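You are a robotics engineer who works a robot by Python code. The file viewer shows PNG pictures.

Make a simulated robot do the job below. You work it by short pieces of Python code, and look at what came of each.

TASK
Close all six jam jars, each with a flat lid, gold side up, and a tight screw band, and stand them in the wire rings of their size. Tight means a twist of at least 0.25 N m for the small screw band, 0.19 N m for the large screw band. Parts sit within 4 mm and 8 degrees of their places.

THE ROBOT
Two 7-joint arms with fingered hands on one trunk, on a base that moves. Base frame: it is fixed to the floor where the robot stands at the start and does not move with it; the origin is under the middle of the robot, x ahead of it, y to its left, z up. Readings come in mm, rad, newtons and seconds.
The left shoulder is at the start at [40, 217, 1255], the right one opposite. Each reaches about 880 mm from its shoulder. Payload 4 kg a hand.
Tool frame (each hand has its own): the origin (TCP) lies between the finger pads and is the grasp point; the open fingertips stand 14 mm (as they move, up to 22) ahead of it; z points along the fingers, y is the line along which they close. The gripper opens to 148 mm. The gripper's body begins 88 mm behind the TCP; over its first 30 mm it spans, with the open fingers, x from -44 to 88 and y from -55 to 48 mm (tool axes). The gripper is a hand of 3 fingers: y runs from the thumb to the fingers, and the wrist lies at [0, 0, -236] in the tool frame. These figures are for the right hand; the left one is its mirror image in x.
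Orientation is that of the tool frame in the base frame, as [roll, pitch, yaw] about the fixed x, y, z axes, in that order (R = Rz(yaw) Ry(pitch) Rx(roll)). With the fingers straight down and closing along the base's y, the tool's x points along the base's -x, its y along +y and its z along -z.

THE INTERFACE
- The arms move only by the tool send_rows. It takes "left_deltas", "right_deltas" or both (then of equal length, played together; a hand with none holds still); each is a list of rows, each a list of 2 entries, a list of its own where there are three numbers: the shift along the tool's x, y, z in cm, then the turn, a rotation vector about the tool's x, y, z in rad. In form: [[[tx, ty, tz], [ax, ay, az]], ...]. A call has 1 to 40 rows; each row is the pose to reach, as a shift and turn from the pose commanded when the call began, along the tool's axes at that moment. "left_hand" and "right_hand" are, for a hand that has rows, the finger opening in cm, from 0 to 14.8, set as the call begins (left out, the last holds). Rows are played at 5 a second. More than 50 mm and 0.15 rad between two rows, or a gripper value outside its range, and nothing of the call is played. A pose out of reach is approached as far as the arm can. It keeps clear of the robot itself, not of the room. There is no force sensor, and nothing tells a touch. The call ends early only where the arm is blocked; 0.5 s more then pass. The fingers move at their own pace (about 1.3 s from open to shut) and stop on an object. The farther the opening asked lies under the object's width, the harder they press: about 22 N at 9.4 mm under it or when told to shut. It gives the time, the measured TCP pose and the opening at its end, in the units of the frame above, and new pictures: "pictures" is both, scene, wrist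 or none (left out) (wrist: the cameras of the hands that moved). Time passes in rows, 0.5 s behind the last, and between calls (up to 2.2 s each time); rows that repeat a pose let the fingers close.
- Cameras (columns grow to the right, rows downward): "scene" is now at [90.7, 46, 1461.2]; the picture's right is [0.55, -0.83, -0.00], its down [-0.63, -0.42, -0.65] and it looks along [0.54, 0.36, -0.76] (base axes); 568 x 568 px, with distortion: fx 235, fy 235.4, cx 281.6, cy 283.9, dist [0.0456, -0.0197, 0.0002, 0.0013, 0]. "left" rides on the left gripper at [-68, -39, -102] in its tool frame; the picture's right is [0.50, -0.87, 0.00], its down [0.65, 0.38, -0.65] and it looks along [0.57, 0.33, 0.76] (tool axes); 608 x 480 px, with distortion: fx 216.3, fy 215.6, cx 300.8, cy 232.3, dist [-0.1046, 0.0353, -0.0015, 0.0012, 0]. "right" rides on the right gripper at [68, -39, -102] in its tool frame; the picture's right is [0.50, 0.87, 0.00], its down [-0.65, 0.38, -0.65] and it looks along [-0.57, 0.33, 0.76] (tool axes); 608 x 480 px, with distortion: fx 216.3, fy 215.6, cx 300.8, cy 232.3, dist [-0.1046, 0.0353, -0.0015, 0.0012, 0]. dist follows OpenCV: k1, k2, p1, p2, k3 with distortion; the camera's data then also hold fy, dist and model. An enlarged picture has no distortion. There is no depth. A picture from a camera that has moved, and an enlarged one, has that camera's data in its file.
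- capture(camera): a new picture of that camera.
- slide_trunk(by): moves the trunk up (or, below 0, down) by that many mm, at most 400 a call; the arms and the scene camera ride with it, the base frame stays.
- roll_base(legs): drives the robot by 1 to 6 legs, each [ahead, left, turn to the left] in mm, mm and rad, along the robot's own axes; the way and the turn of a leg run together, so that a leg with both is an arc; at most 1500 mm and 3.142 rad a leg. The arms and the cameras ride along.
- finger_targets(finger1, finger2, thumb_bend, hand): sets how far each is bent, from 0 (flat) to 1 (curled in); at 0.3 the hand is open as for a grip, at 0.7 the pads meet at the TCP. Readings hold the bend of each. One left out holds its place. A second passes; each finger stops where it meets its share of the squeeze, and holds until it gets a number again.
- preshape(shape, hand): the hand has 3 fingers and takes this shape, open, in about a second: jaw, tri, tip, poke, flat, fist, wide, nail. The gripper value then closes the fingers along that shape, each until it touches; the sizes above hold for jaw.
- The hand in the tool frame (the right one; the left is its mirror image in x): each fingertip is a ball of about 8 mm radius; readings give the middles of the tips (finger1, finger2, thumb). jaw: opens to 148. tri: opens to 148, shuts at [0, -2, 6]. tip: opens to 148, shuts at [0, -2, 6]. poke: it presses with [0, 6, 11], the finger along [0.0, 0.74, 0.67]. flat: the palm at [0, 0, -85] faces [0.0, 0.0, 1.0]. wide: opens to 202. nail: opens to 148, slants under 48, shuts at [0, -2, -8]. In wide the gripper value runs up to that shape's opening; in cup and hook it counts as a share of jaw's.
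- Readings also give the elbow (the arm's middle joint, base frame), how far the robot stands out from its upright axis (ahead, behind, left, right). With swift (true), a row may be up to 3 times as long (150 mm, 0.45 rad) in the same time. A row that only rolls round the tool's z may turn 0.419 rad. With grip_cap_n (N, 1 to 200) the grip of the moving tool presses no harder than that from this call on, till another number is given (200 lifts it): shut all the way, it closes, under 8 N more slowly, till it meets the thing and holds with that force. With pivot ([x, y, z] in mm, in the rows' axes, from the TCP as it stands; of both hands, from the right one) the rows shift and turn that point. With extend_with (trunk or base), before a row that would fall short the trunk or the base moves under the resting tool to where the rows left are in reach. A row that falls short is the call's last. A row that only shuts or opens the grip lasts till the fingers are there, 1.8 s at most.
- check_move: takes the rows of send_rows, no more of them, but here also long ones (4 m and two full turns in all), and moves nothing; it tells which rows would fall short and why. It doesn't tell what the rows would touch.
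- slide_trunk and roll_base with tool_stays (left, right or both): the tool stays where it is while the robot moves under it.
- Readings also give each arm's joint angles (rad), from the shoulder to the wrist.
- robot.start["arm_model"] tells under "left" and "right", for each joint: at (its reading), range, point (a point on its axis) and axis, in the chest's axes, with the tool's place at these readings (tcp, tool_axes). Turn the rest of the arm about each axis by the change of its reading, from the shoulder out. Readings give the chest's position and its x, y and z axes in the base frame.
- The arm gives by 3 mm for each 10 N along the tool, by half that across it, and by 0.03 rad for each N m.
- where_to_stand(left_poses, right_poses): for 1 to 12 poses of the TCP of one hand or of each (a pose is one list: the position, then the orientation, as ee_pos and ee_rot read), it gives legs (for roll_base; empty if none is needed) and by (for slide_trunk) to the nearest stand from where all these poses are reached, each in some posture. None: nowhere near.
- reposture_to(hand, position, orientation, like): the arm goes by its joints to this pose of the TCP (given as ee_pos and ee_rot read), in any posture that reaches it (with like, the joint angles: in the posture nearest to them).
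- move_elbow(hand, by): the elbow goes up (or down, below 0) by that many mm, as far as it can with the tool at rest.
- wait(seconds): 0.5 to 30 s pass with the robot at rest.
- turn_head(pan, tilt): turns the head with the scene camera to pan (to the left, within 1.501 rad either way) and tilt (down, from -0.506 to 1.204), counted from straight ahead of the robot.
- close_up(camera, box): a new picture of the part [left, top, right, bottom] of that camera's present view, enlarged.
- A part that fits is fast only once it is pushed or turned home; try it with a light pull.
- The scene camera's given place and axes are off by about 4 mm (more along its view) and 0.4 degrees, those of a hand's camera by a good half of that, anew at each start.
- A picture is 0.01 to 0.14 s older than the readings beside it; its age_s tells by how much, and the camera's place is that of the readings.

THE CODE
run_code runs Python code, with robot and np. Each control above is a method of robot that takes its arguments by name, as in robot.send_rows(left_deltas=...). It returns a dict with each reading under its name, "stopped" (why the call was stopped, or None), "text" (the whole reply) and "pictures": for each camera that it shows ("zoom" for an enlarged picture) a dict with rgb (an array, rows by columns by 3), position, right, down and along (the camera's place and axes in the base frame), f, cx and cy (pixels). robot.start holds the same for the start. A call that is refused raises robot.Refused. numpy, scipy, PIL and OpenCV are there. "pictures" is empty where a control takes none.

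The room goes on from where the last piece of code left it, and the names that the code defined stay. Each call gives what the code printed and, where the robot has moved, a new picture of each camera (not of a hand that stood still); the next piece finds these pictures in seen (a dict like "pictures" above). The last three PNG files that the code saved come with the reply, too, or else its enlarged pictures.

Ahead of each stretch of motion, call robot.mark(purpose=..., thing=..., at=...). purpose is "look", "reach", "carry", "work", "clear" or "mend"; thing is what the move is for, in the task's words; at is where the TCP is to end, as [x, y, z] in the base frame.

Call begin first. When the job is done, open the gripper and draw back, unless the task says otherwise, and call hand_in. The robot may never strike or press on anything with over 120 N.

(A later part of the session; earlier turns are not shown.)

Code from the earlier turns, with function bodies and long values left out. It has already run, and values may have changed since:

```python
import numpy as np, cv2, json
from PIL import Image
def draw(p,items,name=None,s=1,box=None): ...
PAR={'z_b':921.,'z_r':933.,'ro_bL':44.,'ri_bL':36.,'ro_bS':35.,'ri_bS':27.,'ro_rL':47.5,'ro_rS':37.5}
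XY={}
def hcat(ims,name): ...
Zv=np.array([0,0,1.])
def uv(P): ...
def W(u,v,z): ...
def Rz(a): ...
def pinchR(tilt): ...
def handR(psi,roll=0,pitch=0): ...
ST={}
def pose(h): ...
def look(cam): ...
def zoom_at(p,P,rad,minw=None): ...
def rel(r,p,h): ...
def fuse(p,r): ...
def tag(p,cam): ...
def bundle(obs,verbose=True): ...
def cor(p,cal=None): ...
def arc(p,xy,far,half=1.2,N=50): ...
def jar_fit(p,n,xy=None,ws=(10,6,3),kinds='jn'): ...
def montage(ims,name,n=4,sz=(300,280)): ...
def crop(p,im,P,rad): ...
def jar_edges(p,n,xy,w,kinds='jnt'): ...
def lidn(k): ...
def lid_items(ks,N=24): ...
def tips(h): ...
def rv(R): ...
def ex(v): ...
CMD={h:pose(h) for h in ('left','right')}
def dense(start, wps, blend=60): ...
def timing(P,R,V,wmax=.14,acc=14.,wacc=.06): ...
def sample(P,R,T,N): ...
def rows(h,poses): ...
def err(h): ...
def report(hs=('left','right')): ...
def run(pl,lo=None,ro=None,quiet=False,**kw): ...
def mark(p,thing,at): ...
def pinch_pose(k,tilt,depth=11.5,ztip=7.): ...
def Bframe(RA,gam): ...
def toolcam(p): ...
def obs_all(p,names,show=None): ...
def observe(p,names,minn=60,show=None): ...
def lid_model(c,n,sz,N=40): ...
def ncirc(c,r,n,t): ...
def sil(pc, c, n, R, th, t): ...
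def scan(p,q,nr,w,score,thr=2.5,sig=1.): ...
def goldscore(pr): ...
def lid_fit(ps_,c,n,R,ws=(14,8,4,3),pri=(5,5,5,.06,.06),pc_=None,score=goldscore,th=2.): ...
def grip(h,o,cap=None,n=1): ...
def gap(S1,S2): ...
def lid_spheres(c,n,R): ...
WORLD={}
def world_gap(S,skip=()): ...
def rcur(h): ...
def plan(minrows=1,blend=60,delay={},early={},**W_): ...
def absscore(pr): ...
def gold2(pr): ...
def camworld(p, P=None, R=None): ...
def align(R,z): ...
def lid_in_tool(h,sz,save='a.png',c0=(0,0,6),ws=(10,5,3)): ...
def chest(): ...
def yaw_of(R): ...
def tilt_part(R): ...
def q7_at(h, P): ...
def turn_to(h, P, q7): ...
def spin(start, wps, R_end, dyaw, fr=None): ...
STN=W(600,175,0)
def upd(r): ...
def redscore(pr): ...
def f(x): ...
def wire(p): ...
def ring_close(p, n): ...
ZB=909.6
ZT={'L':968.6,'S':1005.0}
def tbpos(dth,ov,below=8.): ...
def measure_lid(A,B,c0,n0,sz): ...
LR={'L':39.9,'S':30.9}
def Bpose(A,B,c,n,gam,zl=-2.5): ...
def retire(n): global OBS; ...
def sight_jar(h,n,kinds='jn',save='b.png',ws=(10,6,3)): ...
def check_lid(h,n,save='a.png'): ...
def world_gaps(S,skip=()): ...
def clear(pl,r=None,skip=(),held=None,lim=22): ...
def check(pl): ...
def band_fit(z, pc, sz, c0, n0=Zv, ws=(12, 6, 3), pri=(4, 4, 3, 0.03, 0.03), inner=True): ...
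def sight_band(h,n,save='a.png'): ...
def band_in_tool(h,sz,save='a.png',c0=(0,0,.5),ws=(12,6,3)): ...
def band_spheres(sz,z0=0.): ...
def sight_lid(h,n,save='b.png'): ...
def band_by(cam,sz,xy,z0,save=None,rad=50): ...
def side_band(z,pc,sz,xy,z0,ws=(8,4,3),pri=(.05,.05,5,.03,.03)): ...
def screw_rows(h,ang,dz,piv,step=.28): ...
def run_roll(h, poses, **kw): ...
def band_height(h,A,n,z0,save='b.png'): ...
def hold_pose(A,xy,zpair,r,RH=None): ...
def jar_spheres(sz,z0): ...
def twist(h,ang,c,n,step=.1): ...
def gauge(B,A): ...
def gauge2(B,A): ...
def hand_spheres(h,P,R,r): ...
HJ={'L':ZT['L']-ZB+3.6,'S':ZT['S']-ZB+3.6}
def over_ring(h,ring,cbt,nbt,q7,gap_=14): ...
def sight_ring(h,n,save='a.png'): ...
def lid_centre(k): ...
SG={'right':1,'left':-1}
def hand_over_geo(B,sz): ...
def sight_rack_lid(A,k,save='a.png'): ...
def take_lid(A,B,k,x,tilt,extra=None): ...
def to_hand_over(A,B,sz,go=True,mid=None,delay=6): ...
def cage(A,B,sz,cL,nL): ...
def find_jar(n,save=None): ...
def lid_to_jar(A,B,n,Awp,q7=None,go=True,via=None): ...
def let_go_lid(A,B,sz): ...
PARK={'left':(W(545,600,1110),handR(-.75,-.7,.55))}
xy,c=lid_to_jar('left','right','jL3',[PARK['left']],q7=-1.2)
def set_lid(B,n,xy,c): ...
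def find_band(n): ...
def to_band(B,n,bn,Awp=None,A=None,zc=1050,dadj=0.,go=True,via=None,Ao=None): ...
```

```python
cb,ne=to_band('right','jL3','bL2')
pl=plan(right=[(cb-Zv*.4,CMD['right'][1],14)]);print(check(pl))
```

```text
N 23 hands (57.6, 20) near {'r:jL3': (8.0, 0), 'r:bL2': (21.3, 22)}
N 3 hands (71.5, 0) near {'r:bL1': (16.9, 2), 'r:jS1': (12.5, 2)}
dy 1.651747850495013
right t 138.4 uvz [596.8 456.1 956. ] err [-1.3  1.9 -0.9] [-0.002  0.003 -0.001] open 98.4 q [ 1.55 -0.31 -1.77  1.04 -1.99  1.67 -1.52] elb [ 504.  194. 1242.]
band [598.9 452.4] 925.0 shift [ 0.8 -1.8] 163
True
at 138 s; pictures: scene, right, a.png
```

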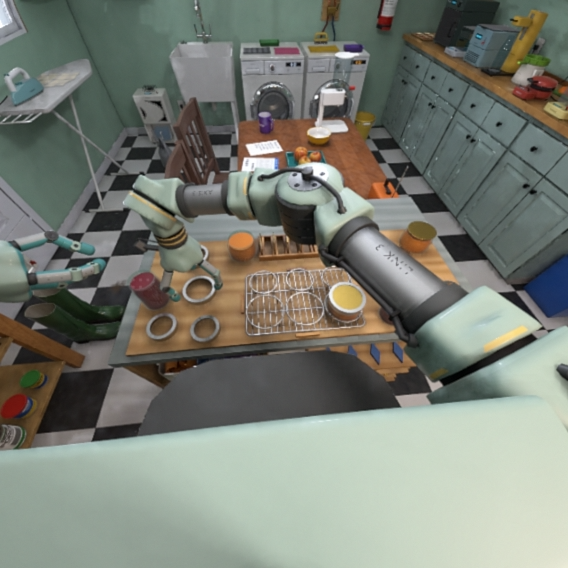

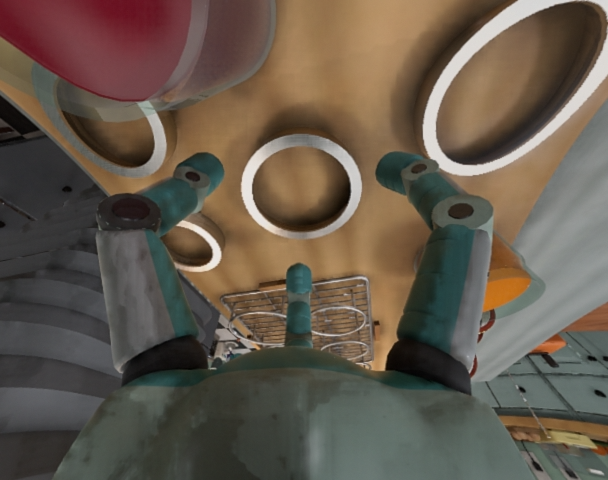

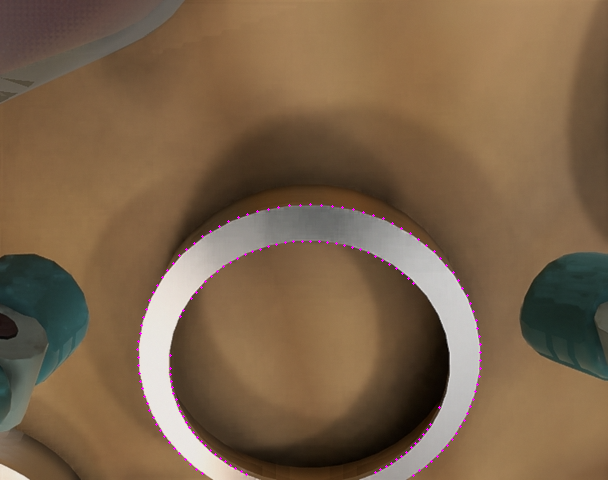

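```python
import inspect
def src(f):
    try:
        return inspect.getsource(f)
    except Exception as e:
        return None
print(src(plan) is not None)
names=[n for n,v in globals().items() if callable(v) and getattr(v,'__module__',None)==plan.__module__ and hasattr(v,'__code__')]
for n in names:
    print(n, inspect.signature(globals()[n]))
print(WORLD.keys())
print(PAR)
print(CMD)
print(cb, uv(cb))
```

```text
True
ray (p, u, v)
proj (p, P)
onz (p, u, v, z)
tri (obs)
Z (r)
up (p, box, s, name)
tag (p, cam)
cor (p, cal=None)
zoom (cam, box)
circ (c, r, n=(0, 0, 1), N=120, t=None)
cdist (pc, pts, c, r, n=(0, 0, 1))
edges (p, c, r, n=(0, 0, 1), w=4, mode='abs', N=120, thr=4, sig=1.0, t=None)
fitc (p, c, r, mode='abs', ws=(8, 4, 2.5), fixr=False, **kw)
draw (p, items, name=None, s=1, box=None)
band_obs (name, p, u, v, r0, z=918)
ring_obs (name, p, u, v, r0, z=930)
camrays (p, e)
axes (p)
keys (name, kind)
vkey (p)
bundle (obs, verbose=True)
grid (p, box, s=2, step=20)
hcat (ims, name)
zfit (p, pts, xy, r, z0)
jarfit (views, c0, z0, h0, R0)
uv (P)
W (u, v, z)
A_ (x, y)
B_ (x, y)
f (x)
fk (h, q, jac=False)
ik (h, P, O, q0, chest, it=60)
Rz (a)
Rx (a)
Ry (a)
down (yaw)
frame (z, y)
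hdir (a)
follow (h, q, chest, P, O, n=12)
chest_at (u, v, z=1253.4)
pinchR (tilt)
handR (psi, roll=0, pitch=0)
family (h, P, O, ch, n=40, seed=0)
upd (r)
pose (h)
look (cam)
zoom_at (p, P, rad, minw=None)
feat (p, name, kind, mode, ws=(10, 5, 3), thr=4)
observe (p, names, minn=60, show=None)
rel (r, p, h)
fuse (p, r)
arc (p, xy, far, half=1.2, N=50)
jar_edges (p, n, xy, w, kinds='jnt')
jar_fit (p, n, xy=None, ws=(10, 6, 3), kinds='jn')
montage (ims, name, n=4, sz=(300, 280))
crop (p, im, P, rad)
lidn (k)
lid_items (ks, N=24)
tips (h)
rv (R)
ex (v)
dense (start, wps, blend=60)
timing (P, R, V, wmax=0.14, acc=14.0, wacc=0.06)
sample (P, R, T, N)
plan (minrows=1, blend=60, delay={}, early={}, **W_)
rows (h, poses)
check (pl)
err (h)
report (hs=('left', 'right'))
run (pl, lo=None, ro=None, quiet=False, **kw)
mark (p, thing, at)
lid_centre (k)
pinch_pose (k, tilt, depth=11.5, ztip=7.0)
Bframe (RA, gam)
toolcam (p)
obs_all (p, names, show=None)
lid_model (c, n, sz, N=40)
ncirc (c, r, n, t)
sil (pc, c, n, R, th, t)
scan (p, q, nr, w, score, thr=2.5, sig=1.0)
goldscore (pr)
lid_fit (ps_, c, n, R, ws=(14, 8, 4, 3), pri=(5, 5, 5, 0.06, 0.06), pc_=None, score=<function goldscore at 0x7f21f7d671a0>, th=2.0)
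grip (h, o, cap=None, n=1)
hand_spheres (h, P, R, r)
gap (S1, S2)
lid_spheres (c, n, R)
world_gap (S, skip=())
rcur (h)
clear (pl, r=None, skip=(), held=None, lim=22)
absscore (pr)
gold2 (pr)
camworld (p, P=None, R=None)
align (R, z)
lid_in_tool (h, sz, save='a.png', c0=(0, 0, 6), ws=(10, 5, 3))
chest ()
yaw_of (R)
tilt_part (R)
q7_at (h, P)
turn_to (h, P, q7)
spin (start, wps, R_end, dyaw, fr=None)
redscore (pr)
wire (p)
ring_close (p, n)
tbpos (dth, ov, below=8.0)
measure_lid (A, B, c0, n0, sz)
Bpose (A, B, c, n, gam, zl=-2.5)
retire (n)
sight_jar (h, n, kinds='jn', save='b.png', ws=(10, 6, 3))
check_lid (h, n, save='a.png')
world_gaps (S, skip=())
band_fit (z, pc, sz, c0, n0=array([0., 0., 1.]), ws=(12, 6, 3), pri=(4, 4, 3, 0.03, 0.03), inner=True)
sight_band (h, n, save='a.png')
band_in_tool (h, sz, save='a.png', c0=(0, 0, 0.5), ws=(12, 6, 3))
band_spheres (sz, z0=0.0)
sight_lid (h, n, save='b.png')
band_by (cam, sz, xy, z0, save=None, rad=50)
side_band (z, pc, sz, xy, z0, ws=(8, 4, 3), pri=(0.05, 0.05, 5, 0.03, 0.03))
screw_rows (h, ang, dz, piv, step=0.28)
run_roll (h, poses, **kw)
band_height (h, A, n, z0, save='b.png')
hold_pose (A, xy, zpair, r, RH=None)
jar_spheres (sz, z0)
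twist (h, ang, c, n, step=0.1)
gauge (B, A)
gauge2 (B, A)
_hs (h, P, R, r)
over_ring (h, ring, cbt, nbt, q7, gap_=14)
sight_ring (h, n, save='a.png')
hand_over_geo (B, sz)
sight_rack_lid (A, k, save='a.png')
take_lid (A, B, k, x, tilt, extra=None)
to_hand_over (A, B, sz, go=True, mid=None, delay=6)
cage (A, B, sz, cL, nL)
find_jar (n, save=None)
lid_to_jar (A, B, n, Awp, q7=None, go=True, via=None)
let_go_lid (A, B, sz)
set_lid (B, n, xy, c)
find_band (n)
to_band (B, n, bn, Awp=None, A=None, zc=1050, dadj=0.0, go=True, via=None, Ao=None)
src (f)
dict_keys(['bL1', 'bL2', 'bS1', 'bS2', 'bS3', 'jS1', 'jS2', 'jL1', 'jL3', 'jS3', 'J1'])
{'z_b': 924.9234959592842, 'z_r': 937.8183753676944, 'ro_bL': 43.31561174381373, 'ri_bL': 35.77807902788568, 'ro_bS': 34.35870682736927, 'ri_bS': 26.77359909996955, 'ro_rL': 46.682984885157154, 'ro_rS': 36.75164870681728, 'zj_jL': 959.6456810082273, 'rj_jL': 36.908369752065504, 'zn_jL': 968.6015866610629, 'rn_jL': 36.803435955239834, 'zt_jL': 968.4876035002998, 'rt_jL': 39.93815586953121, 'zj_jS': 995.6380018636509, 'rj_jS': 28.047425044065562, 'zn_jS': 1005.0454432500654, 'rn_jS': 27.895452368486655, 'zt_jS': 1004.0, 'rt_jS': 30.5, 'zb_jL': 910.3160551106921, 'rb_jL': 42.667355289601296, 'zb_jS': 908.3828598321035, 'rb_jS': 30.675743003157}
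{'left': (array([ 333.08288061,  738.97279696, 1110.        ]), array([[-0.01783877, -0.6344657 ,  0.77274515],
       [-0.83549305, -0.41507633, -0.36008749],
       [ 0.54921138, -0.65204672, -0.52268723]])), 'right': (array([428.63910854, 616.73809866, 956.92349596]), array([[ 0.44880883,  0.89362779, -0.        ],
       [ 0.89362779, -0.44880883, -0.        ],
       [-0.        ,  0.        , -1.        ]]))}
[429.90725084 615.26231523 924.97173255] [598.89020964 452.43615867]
at 138 s; pictures: none, as the robot has not moved
```

```python
pl=plan(right=[(cb-Zv*.4,CMD['right'][1],14)])
mark('reach','large screw band',cb-Zv*.4);run(pl)
grip('right',0,12)
cbt,nbt=band_in_tool('right','L')
find_jar('jL3','b.png')
```

```text
right t 140.3 uvz [598.7 453.7 926.3] err [-0.2  1.3  1.7] [-0.002  0.003 -0.001] open 98.4 q [ 1.49 -0.31 -1.8   1.01 -2.    1.62 -1.51] elb [ 501.  196. 1225.]
right t 141.8 open 79.4 [[40.5, 24.8, 6.3], [-39.1, 23.0, 6.4], [-0.9, -48.6, 6.0]] [0.49, 0.49, 0.48]
band in tool [ 0.4 -1.6  1.2] [-0.005  0.    -1.   ] 210
jL3 by scene [ 717.9 -202.4] shift [-3.4  3.5] {'n': 48}
at 142 s; pictures: scene, right, a.png, b.png
```

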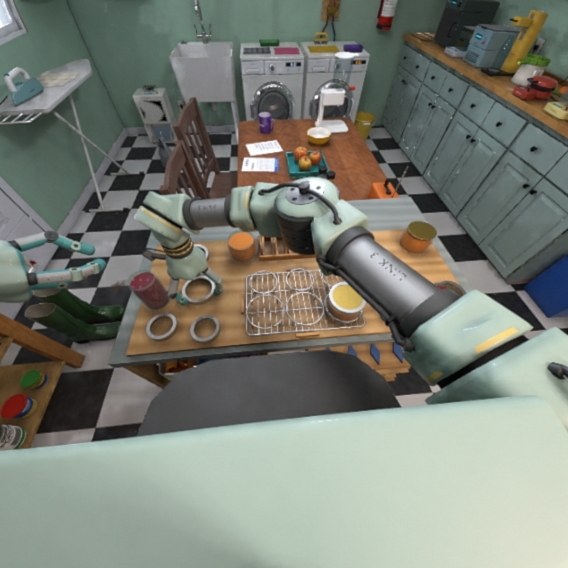

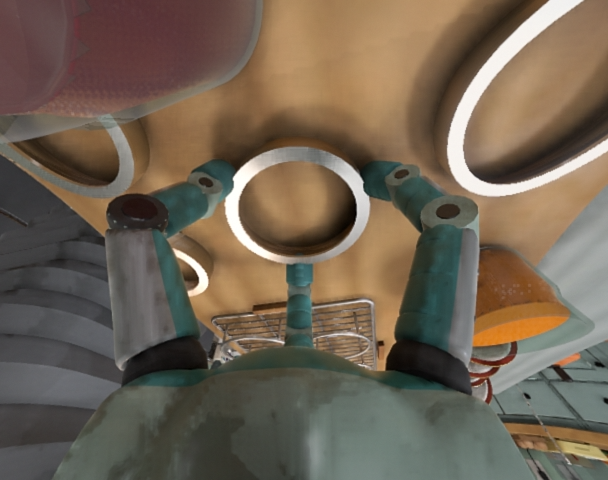

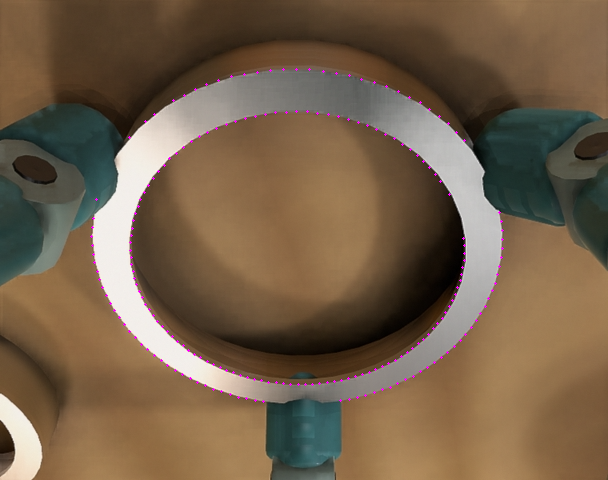

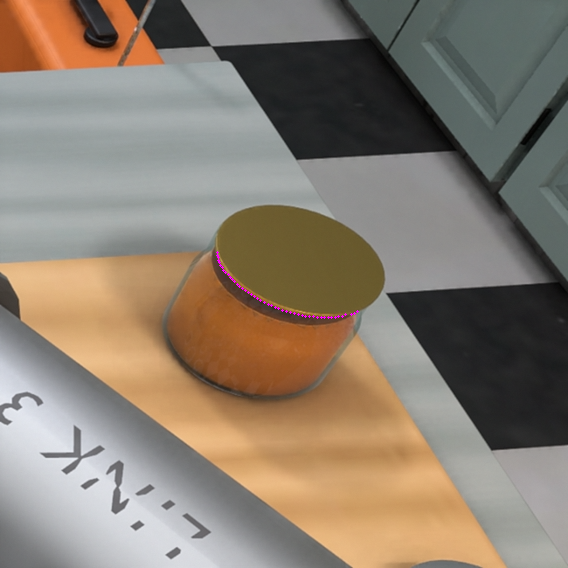

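```python
def band_to_jar(B,n,bn,cbt,zc=1045,go=True,via=None,Awp=None,A=None,q7=2.85,Ao=None):
    sz=n[1];thing=('large' if sz=='L' else 'small')+' screw band';WORLD.pop(bn,None)
    P,R=CMD[B];hov=np.r_[XY[n],ZT[sz]+33];Re,dy=turn_to(B,hov,-q7*SG[B]);Rf=Rz(dy)@Re;hov=hov-Rf@(cbt*[1,1,0])
    d=(hov-P)*[1,1,0];L=np.linalg.norm(d);d/=L;zc=max(zc,hov[2]+25)
    wp=[(P+Zv*30,22),(P*[1,1,0]+Zv*zc+d*min(25,.1*L),)]+(via or [])+[(hov*[1,1,0]+Zv*zc-d*min(20,.1*L),),(hov,24)]
    n_=len(wp);fr=[0,.1]+list(np.linspace(.1,.95,n_-2)[1:])+[1]
    kw={B:spin(CMD[B],wp,Re,dy,fr=fr)}
    if Awp:kw[A]=Awp
    pl=plan(**kw,blend=45)
    g,ww=clear(pl,held={B:band_spheres(sz,cbt[2])},skip=('board',));ok=check(pl);print('dy',dy)
    if not go:return pl
    assert ok and g>10 and min([v[0] for v in ww.values()]+[99])>3.5
    mark('carry',thing,hov);run(pl,**({A[0]+'o':Ao} if Ao else {}))
    cbt,nbt=band_in_tool(B,sz,c0=cbt);cl,ne=sight_lid(B,n);P,R=CMD[B]
    print('lid - band',uv(cl-(P+R@cbt)).round(1));return cbt,nbt,cl
pl=band_to_jar('right','jL3','bL2',cbt,go=False)
```

```text
N 23 hands (63.3, 2) near {'r:jS1': (18.8, 0), 'r:jL3': (14.5, 22)}
dy 0.0025502052635966166
at 142 s; pictures: scene
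```

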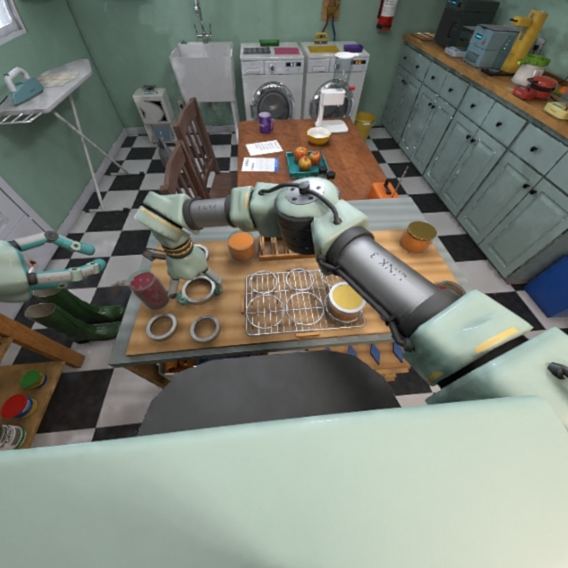

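```python
cbt,nbt,cl=band_to_jar('right','jL3','bL2',cbt)
```

```text
N 23 hands (63.3, 2) near {'r:jS1': (18.8, 0), 'r:jL3': (14.5, 22)}
dy 0.0025502052635966166
right t 147.2 uvz [ 720.7 -207.9 1001.2] err [-1.5 -0.6 -0.4] [-0.002  0.003 -0.004] open 79.3 q [ 1.7   0.79 -1.96  0.86 -1.82  1.68 -2.84] elb [ 439. -186. 1279.]
band in tool [ 0.8 -1.6  1.1] [-0.007 -0.001 -1.   ] 162
lid [ 721.7 -206.4] 0.3 shift [ 0.4 -0.5] 74
lid - band [ 0.1 -0.7]
at 147 s; pictures: scene, right, a.png, b.png
```

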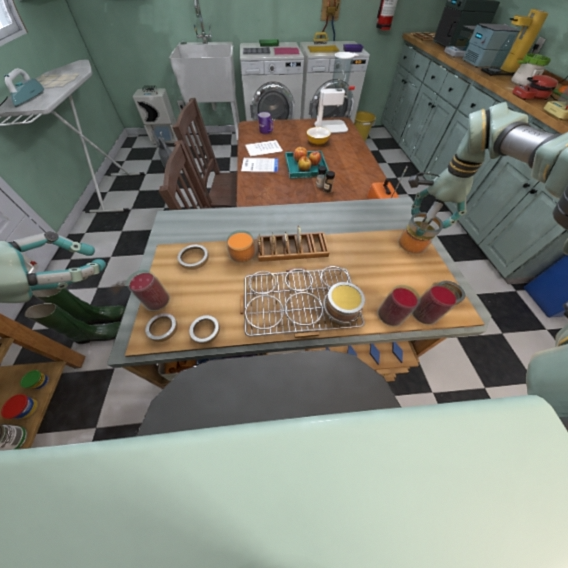

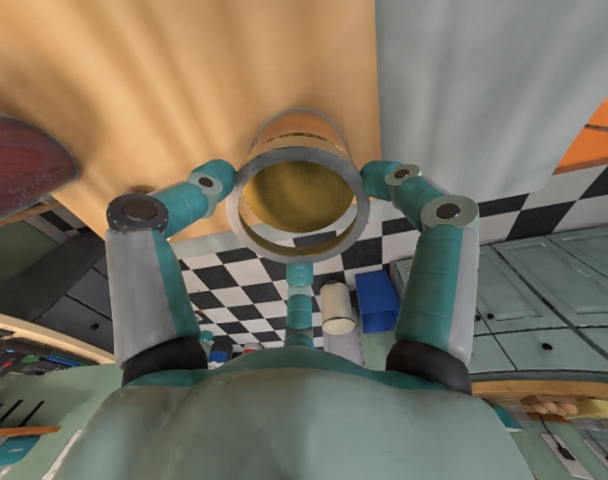

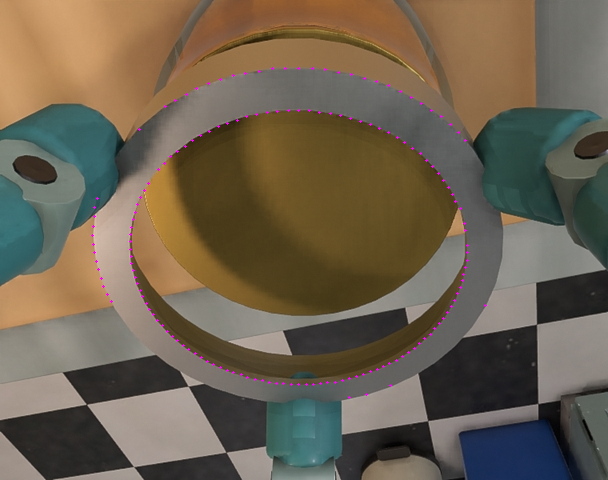

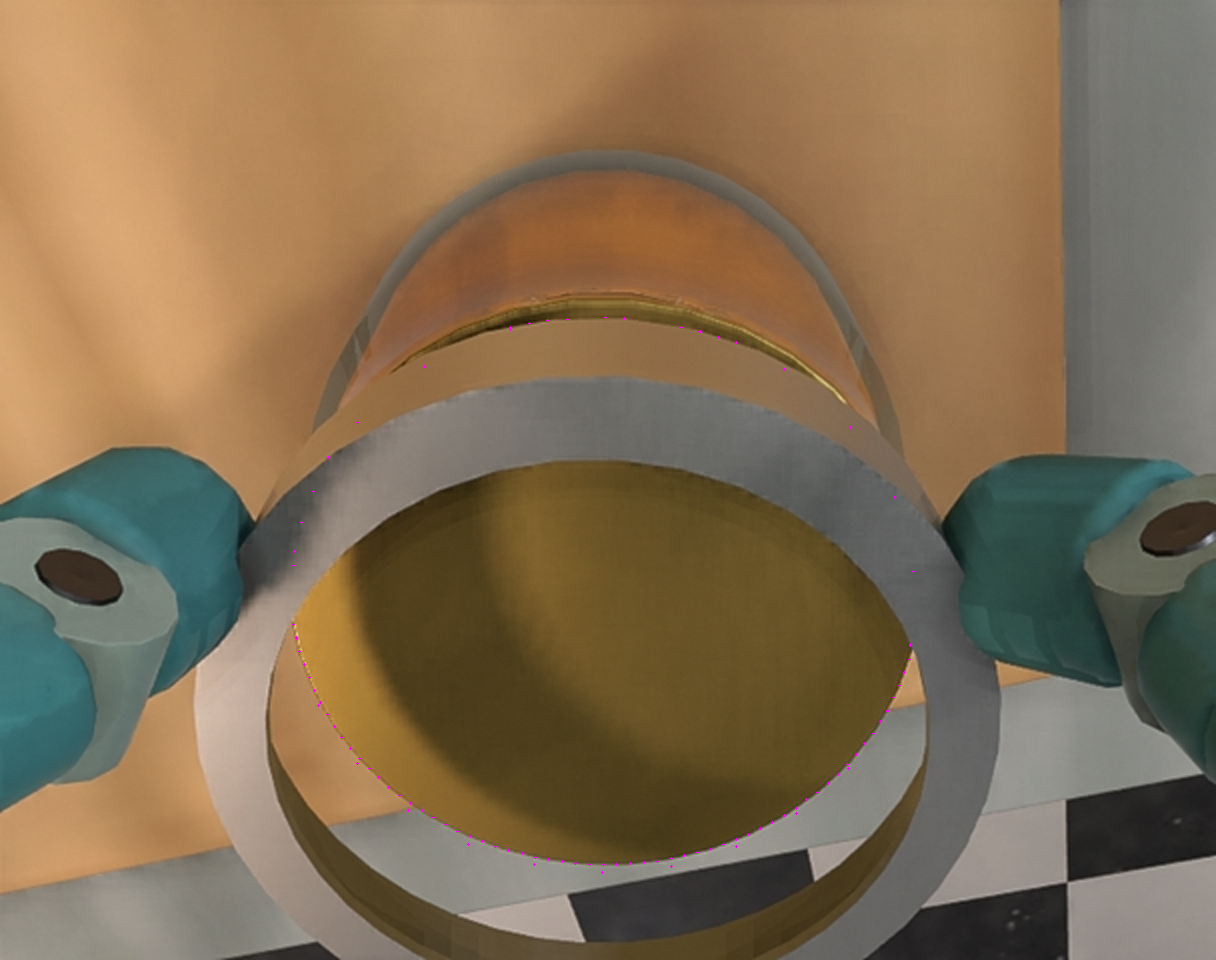

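```python
def put_band(B,n,cbt,cl,dz=4.2):
    sz=n[1];thing=('large' if sz=='L' else 'small')+' screw band';P,R=CMD[B];xy=cl[:2]-(R@cbt)[:2];zt=ZT[sz]
    mark('carry',thing,np.r_[xy,zt+dz])
    run(plan(**{B:[(np.r_[xy,zt+23],R,8),(np.r_[xy,zt+dz],R,4.5)]},blend=4))
    XY[n]=cl[:2].copy()
    return band_in_tool(B,sz,c0=cbt)
cbt,nbt=put_band('right','jL3',cbt,cl)
z=zoom_at(look('scene'),np.r_[XY['jL3'],960],62);Image.fromarray(z['rgb']).save('b.png')
```

```text
right t 148.8 uvz [ 721.6 -207.2  978.2] err [-0.7  0.8  5.4] [-0.002  0.001 -0.005] open 79.7 q [ 1.64  0.78 -1.94  0.83 -1.8   1.63 -2.84] elb [ 445. -183. 1261.]
band in tool [ 0.6 -1.6  0.4] [-0.002 -0.001 -1.   ] 168
at 149 s; pictures: scene, right, a.png, b.png
```

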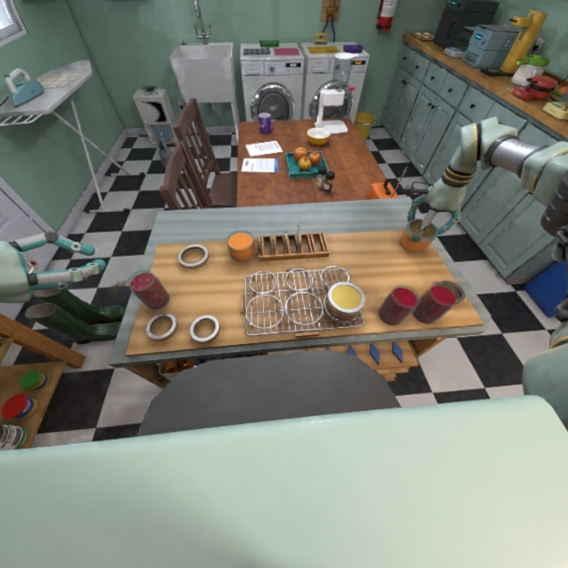

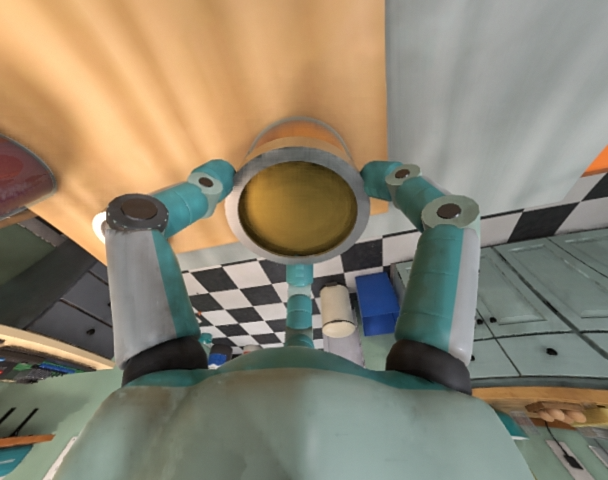

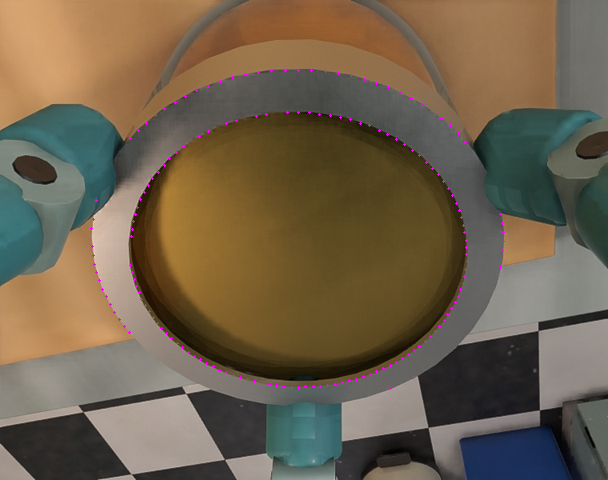

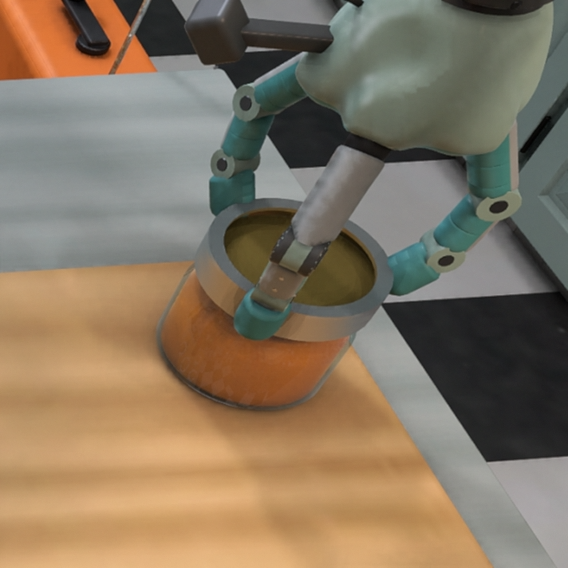

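```python
zb=zoom_at(look('scene'),np.r_[XY['jL3'],945],62)
ps=screw_rows('right',5.6,-2.2,cbt*[1,1,0]);print(check(ps))
mark('work','large screw band',ps['right'][-1][0]);run_roll('right',ps['right'])
cbt,nbt=band_in_tool('right','L',c0=cbt)
za=zoom_at(look('scene'),np.r_[XY['jL3'],945],62);hcat([zb['rgb'],za['rgb']],'b.png')
```

```text
right hand would fall short: row 12, 13, 14, 15, 16, 17, 18, 19, 20, 21 (row 12: joint 7 at its end (1 is at the shoulder); short by 1.0 mm and 2.862 rad; another posture of the arm reaches the last pose; with extend_with the robot looks for a place from which the rows are in reach)
right fingertips at the last pose, as now bent (base frame): [[764.0, 72.0, 965.0], [781.0, -6.0, 965.0], [703.0, 16.0, 964.0]]
False
right t 153.5 uvz [ 723.1 -207.5  973.1] err [-0.1 -0.2  2.5] [-0.    -0.003 -0.   ] open 79.2 q [ 1.48  0.8  -1.55  0.83 -2.15  1.8   2.71] elb [ 443. -190. 1234.]
band in tool [ 0.7 -1.4  0.4] [ 0. -0. -1.] 161
at 154 s; pictures: scene, right, a.png, b.png
```

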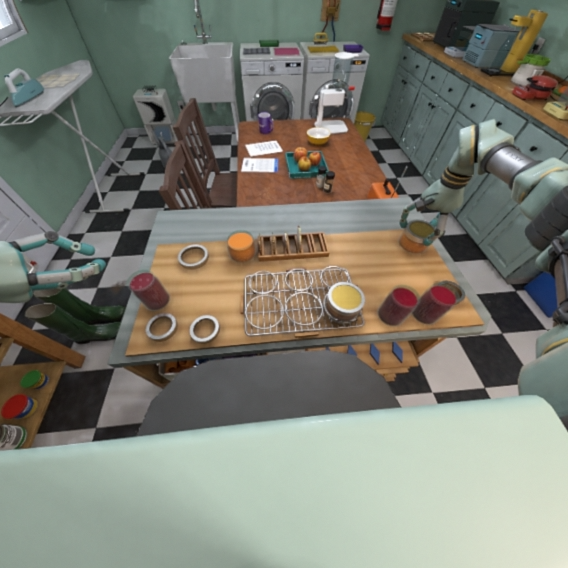

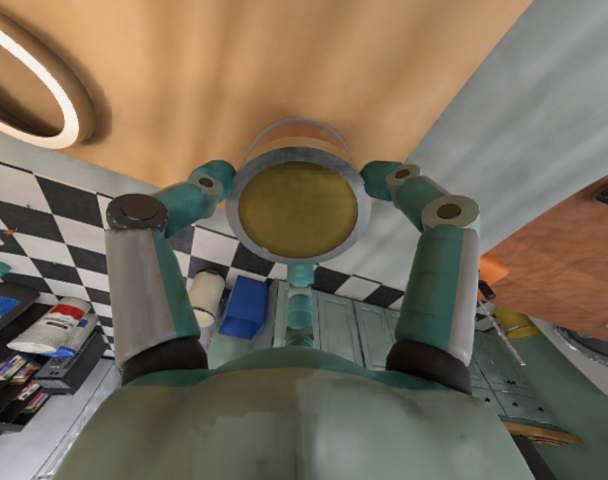

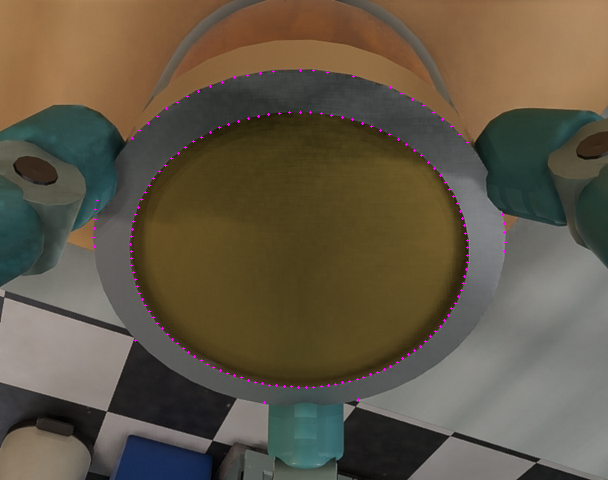

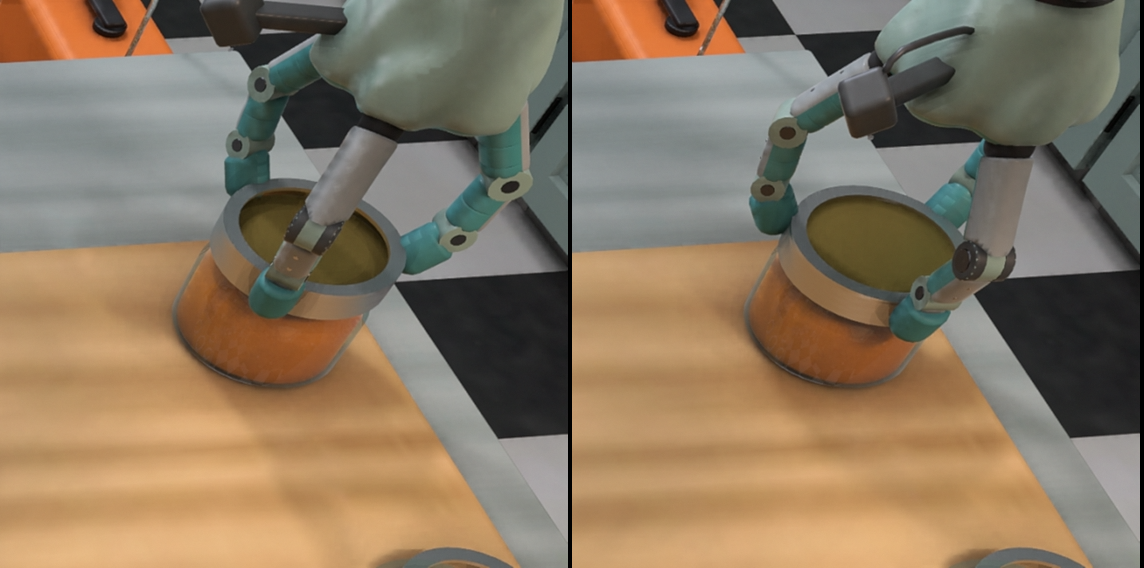

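```python
def station_geo(B,A,sz,cbt,zpair,hp,stn=None):
    stn=STN if stn is None else stn
    top=np.r_[stn[:2],zpair-hp+HJ[sz]]
    PA,RA,idx=hold_pose(A,stn[:2],zpair,58.5 if sz=='L' else 46.)
    return top,PA,RA,idx
top,PA,RA,idx=station_geo('right','left','L',cbt,1075,18)
print(uv(top),top[2],uv(PA),PA[2],idx)
Re,dy=turn_to('right',top,0.9);print(dy)
R0_=Rz(dy)@Re
for a in np.arange(-1.5,2.6,.25):
    R=R0_@Rz(a);P=top-R@cbt
    print(round(.9+a,2),round(gap(hand_spheres('right',P,R,47),hand_spheres('left',PA,RA,[56,56,56])),1),round(gap(hand_spheres('right',P,R,47),hand_spheres('left',PA,RA,[70,70,70])),1))
print(ST['left_fingertips'],ST['left_bend'],ST['left_joint angles'])
```

```text
[600. 175.] 1119.6 [595.69442682 187.95792248] 1049.2725196221638 [1 2]
2.8777331145772314
-0.6 13.1 12.0
-0.35 10.3 10.3
-0.1 10.3 10.7
0.15 14.6 14.7
0.4 20.0 19.1
0.65 16.0 16.0
0.9 17.1 17.1
1.15 19.2 17.1
1.4 14.0 13.2
1.65 10.2 10.6
1.9 10.5 10.3
2.15 13.5 12.3
2.4 18.8 16.3
2.65 17.7 17.7
2.9 18.1 18.1
3.15 21.3 20.3
3.4 15.9 15.9
[[-16.4, 7.8, 5.9], [16.0, 8.8, 6.0], [0.2, -19.3, 6.1]] [0.65, 0.65, 0.64] [0.454, 1.806, -0.716, 2.248, -0.983, 0.34, -0.14]
at 154 s; pictures: none, as the robot has not moved
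```

```python
P,R=CMD['right'];mark('carry','large jam jar',top)
run(plan(right=[(P+Zv*18,R,8)]))
cbt,nbt=band_in_tool('right','L',c0=cbt)
za=zoom_at(look('scene'),np.r_[XY['jL3'],945],62);hcat([zb['rgb'],za['rgb']],'b.png')
```

```text
right t 155.6 uvz [ 721.9 -206.6  989.1] err [-1.3  0.7  0.5] [-0.    -0.001 -0.002] open 79.2 q [ 1.52  0.82 -1.56  0.87 -2.16  1.84  2.72] elb [ 440. -192. 1240.]
band in tool [ 0.8 -1.2  1.3] [ 0.002 -0.003 -1.   ] 158
at 156 s; pictures: scene, right, a.png, b.png
```

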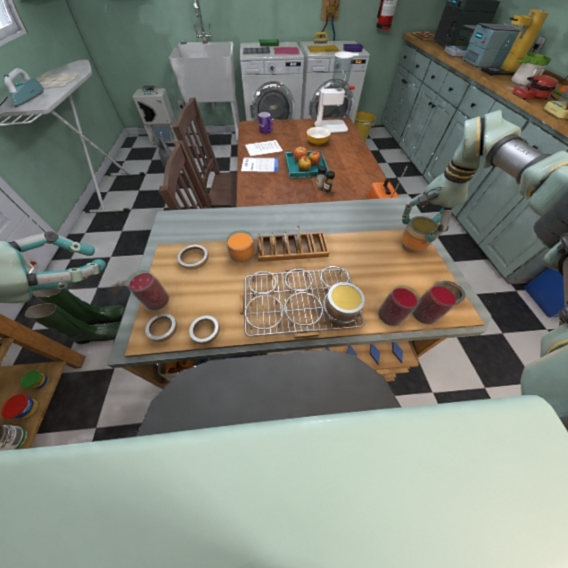

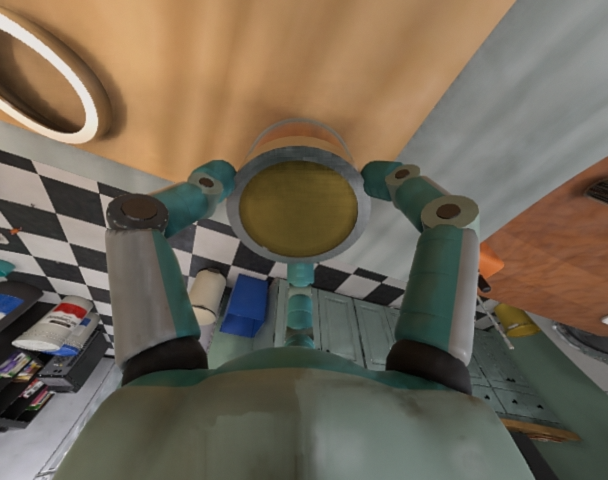

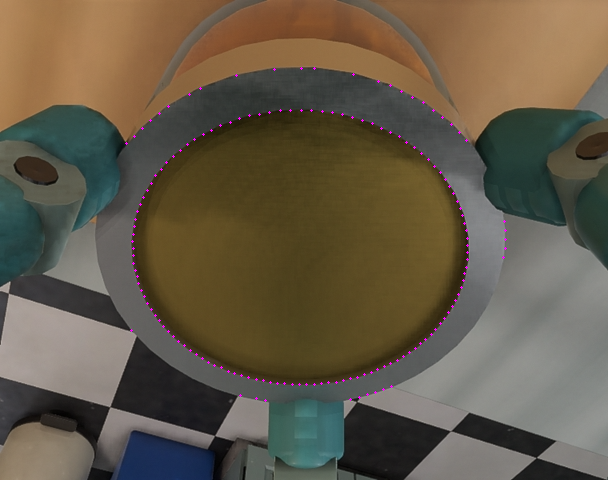

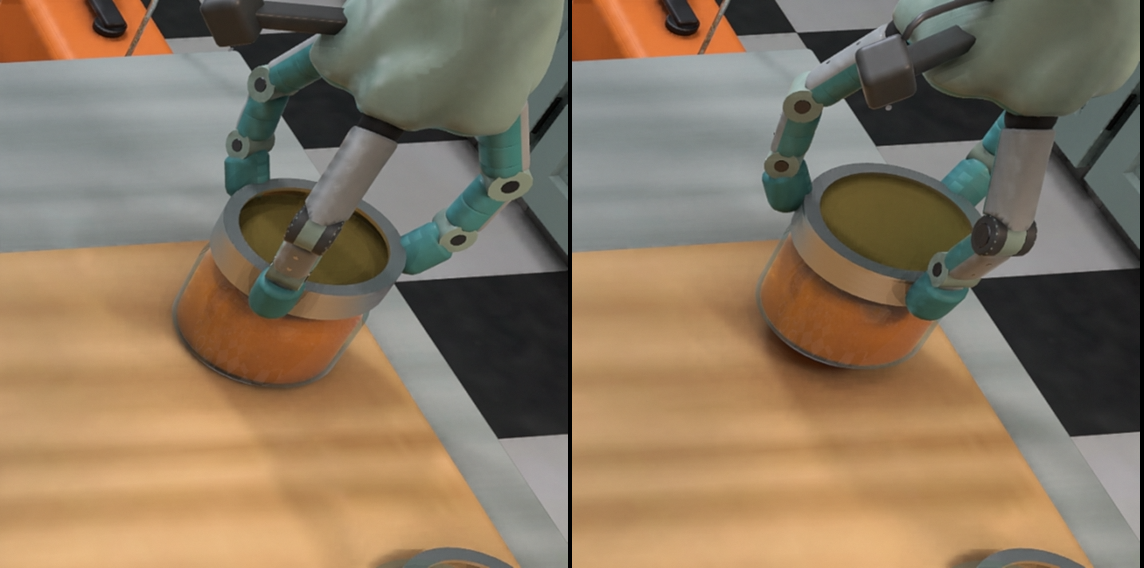

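```python
def to_station(B,A,n,cbt,nbt,zpair=1075,hp=18,q7=.9,go=True,stn=None,Avia=None,zc=None,delayA=0,Bvia=None):
    sz=n[1];thing=('large' if sz=='L' else 'small')+' jam jar';WORLD.pop(n,None)
    top,PA,RA,idx=station_geo(B,A,sz,cbt,zpair,hp,stn);P,R=CMD[B]
    Re,dy=turn_to(B,top,q7*SG[B]);Rf=Rz(dy)@Re;Rf2=Rf@align(np.eye(3),-nbt).T;PB=top-Rf2@cbt;Re=Rz(-dy)@Rf2
    d=(PB-P)*[1,1,0];L=np.linalg.norm(d);d/=L;zc=zc or PB[2]-15
    wp=[(P*[1,1,0]+Zv*zc+d*min(35,.15*L),30)]+(Bvia or [])+[(PB,34)]
    fr=[.15]+list(np.linspace(.15,1,len(wp))[1:])
    pre=PA-RA[:,2]*75
    pl=plan(**{B:spin(CMD[B],wp,Re,dy,fr=fr),A:(Avia or [])+[(pre-RA[:,2]*30,RA),(PA,RA,20)]},early={B:5},delay={A:delayA},blend=50)
    op=124 if sz=='L' else 102
    held={B:jar_spheres(sz,cbt[2])};g,ww=clear(pl,held=held,r={A:op/1.5-12});ok=check(pl);print('dy',dy)
    if not go:return pl
    assert ok and g>0 and min([v[0] for v in ww.values()]+[99])>4
    mark('carry',thing,PB);run(pl,**{A[0]+'o':op});print(ST[A+'_fingertips'],ST[A+'_bend'])
    return band_in_tool(B,sz,c0=cbt)
pl=to_station('right','left','jL3',cbt,nbt,go=False)
for i in range(0,len(pl['left']),3):print(i,uv(pl['left'][i][0]).round(),pl['left'][i][0][2].round(),uv(pl['right'][i][0]).round(),pl['right'][i][0][2].round())
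```

```text
N 29 hands (9.6, 28) near {'r:board': (20.9, 0)}
dy 2.882512201856203
0 [545. 597.] 1110.0 [ 723. -205.] 995.0
3 [547. 568.] 1107.0 [ 715. -183.] 1071.0
6 [551. 507.] 1102.0 [ 700. -135.] 1107.0
9 [555. 441.] 1097.0 [681. -76.] 1110.0
12 [559. 374.] 1091.0 [662. -17.] 1113.0
15 [563. 309.] 1085.0 [643.  42.] 1115.0
18 [570. 271.] 1078.0 [623. 101.] 1118.0
21 [578. 242.] 1069.0 [605. 160.] 1120.0
24 [587. 213.] 1058.0 [599. 176.] 1121.0
27 [595. 190.] 1050.0 [599. 176.] 1121.0
at 156 s; pictures: scene
```

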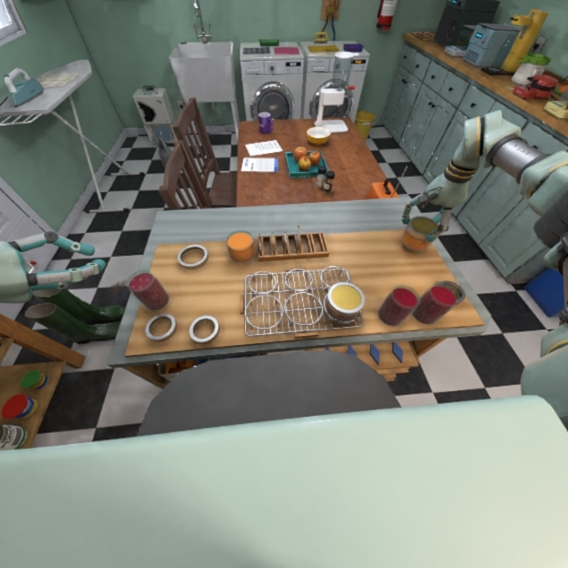

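```python
cbt,nbt=to_station('right','left','jL3',cbt,nbt)
z=zoom_at(look('scene'),top-Zv*30,85);hcat([z['rgb'],look('left')['rgb']],'b.png');gauge2('right','left')
```

```text
N 29 hands (9.6, 28) near {'r:board': (20.9, 0)}
dy 2.882512201856203
right t 162.2 uvz [ 597.6  178.2 1122.5] err [-1.5  2.   1.6] [-0.     0.002 -0.   ] open 79.0 q [ 1.87  0.46 -1.65  1.78 -1.92  1.91  1.04] elb [ 494.  -82. 1354.]
left t 162.2 uvz [ 597.5  187.4 1048.7] err [ 1.8 -0.6 -0.6] [0.005 0.002 0.004] open 124.1 q [ 0.7   0.43 -0.84  2.07 -2.38  1.01  0.67] elb [ 397.  613. 1009.]
[[-60.0, 34.7, 5.8], [59.9, 35.8, 6.6], [-0.2, -69.8, 5.7]] [0.37, 0.37, 0.37]
band in tool [ 0.7 -1.3  1.7] [-0.003  0.001 -1.   ] 181
torque about jar axis by wrist give: B -0.01  A -0.14 N m A tips [[-60.0, 34.7, 5.8], [59.9, 35.8, 6.6], [-0.2, -69.8, 5.7]] B [[41.2, 24.2, 5.4], [-39.2, 23.3, 6.0], [0.3, -48.5, 6.3]]
at 162 s; pictures: scene, right, left, a.png, b.png
```

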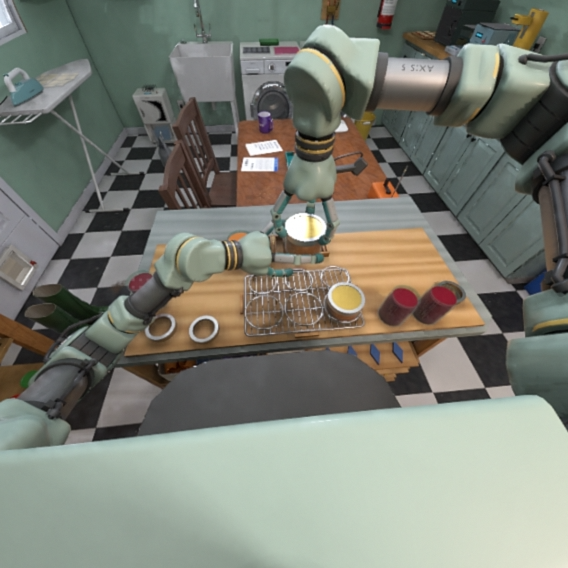

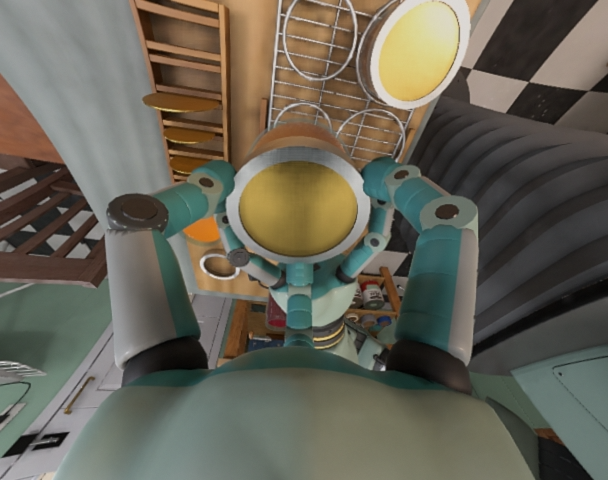

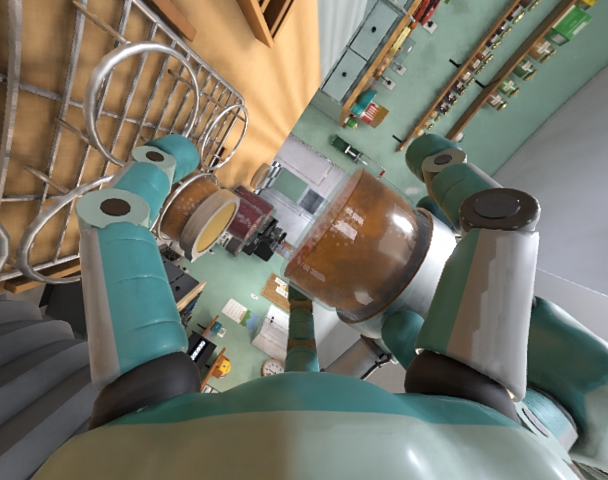

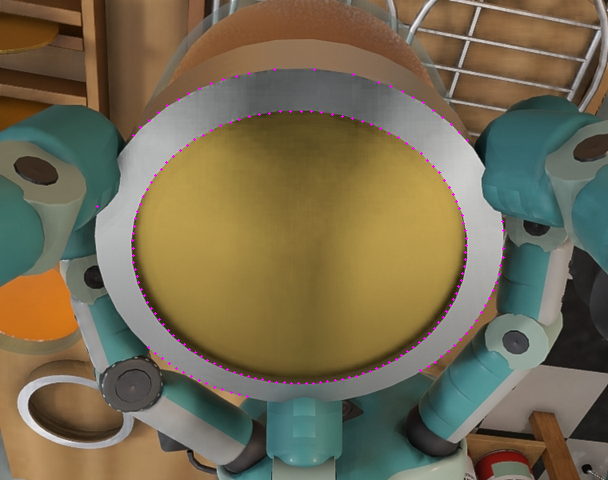

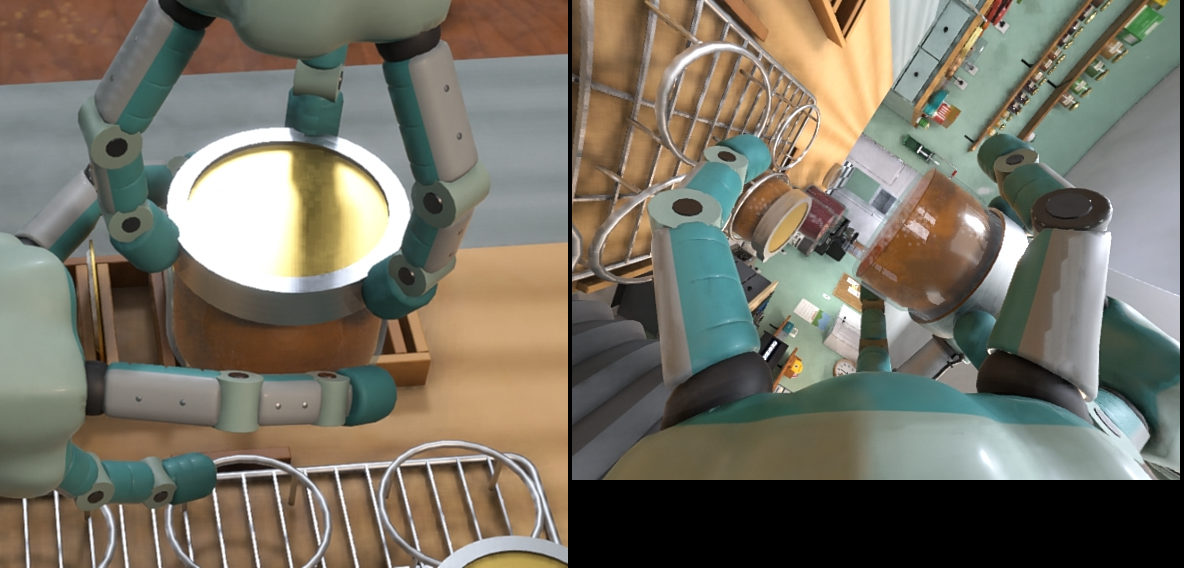

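```python
base={h:err(h)[1].copy() for h in CMD}
def gauge3(B,A):
    ax=CMD[B][1][:,2];tb=-(err(B)[1]-base[B])@ax/.03;ta=(err(A)[1]-base[A])@ax/.03
    print('torque: B %.2f  A %.2f N m'%(tb,ta),'A tips',ST[A+'_fingertips'],'B',ST[B+'_fingertips']);return tb,ta
mark('work','large jam jar',CMD['left'][0])
upd(robot.finger_targets(finger2=.51,thumb_bend=.455,hand='left'));report();print(ST['left_bend']);gauge3('right','left')
z=zoom_at(look('scene'),top-Zv*30,85);hcat([z['rgb'],look('left')['rgb']],'b.png')
cbt,nbt=band_in_tool('right','L',c0=cbt)
```

```text
left t 163.6 uvz [ 596.6  187.3 1049.5] err [ 0.9 -0.6  0.2] [0.005 0.003 0.001] open 92.4 q [ 0.7   0.42 -0.84  2.06 -2.37  1.01  0.67] elb [ 399.  618. 1007.]
right t 163.6 uvz [ 597.9  177.7 1120.2] err [-1.3  1.5 -0.7] [0.007 0.001 0.003] open 78.9 q [ 1.86  0.47 -1.65  1.78 -1.92  1.91  1.04] elb [ 492.  -83. 1353.]
[0.37, 0.45, 0.44]
torque: B 0.10  A 0.12 N m A tips [[-60.0, 34.7, 5.8], [44.8, 30.5, 8.0], [-0.3, -53.9, 6.7]] B [[40.2, 23.1, 6.3], [-39.6, 23.9, 5.4], [0.3, -48.5, 6.3]]
band in tool [ 0.4 -1.2  2.4] [ 0.02   0.006 -1.   ] 162
at 164 s; pictures: scene, left, b.png, a.png
```

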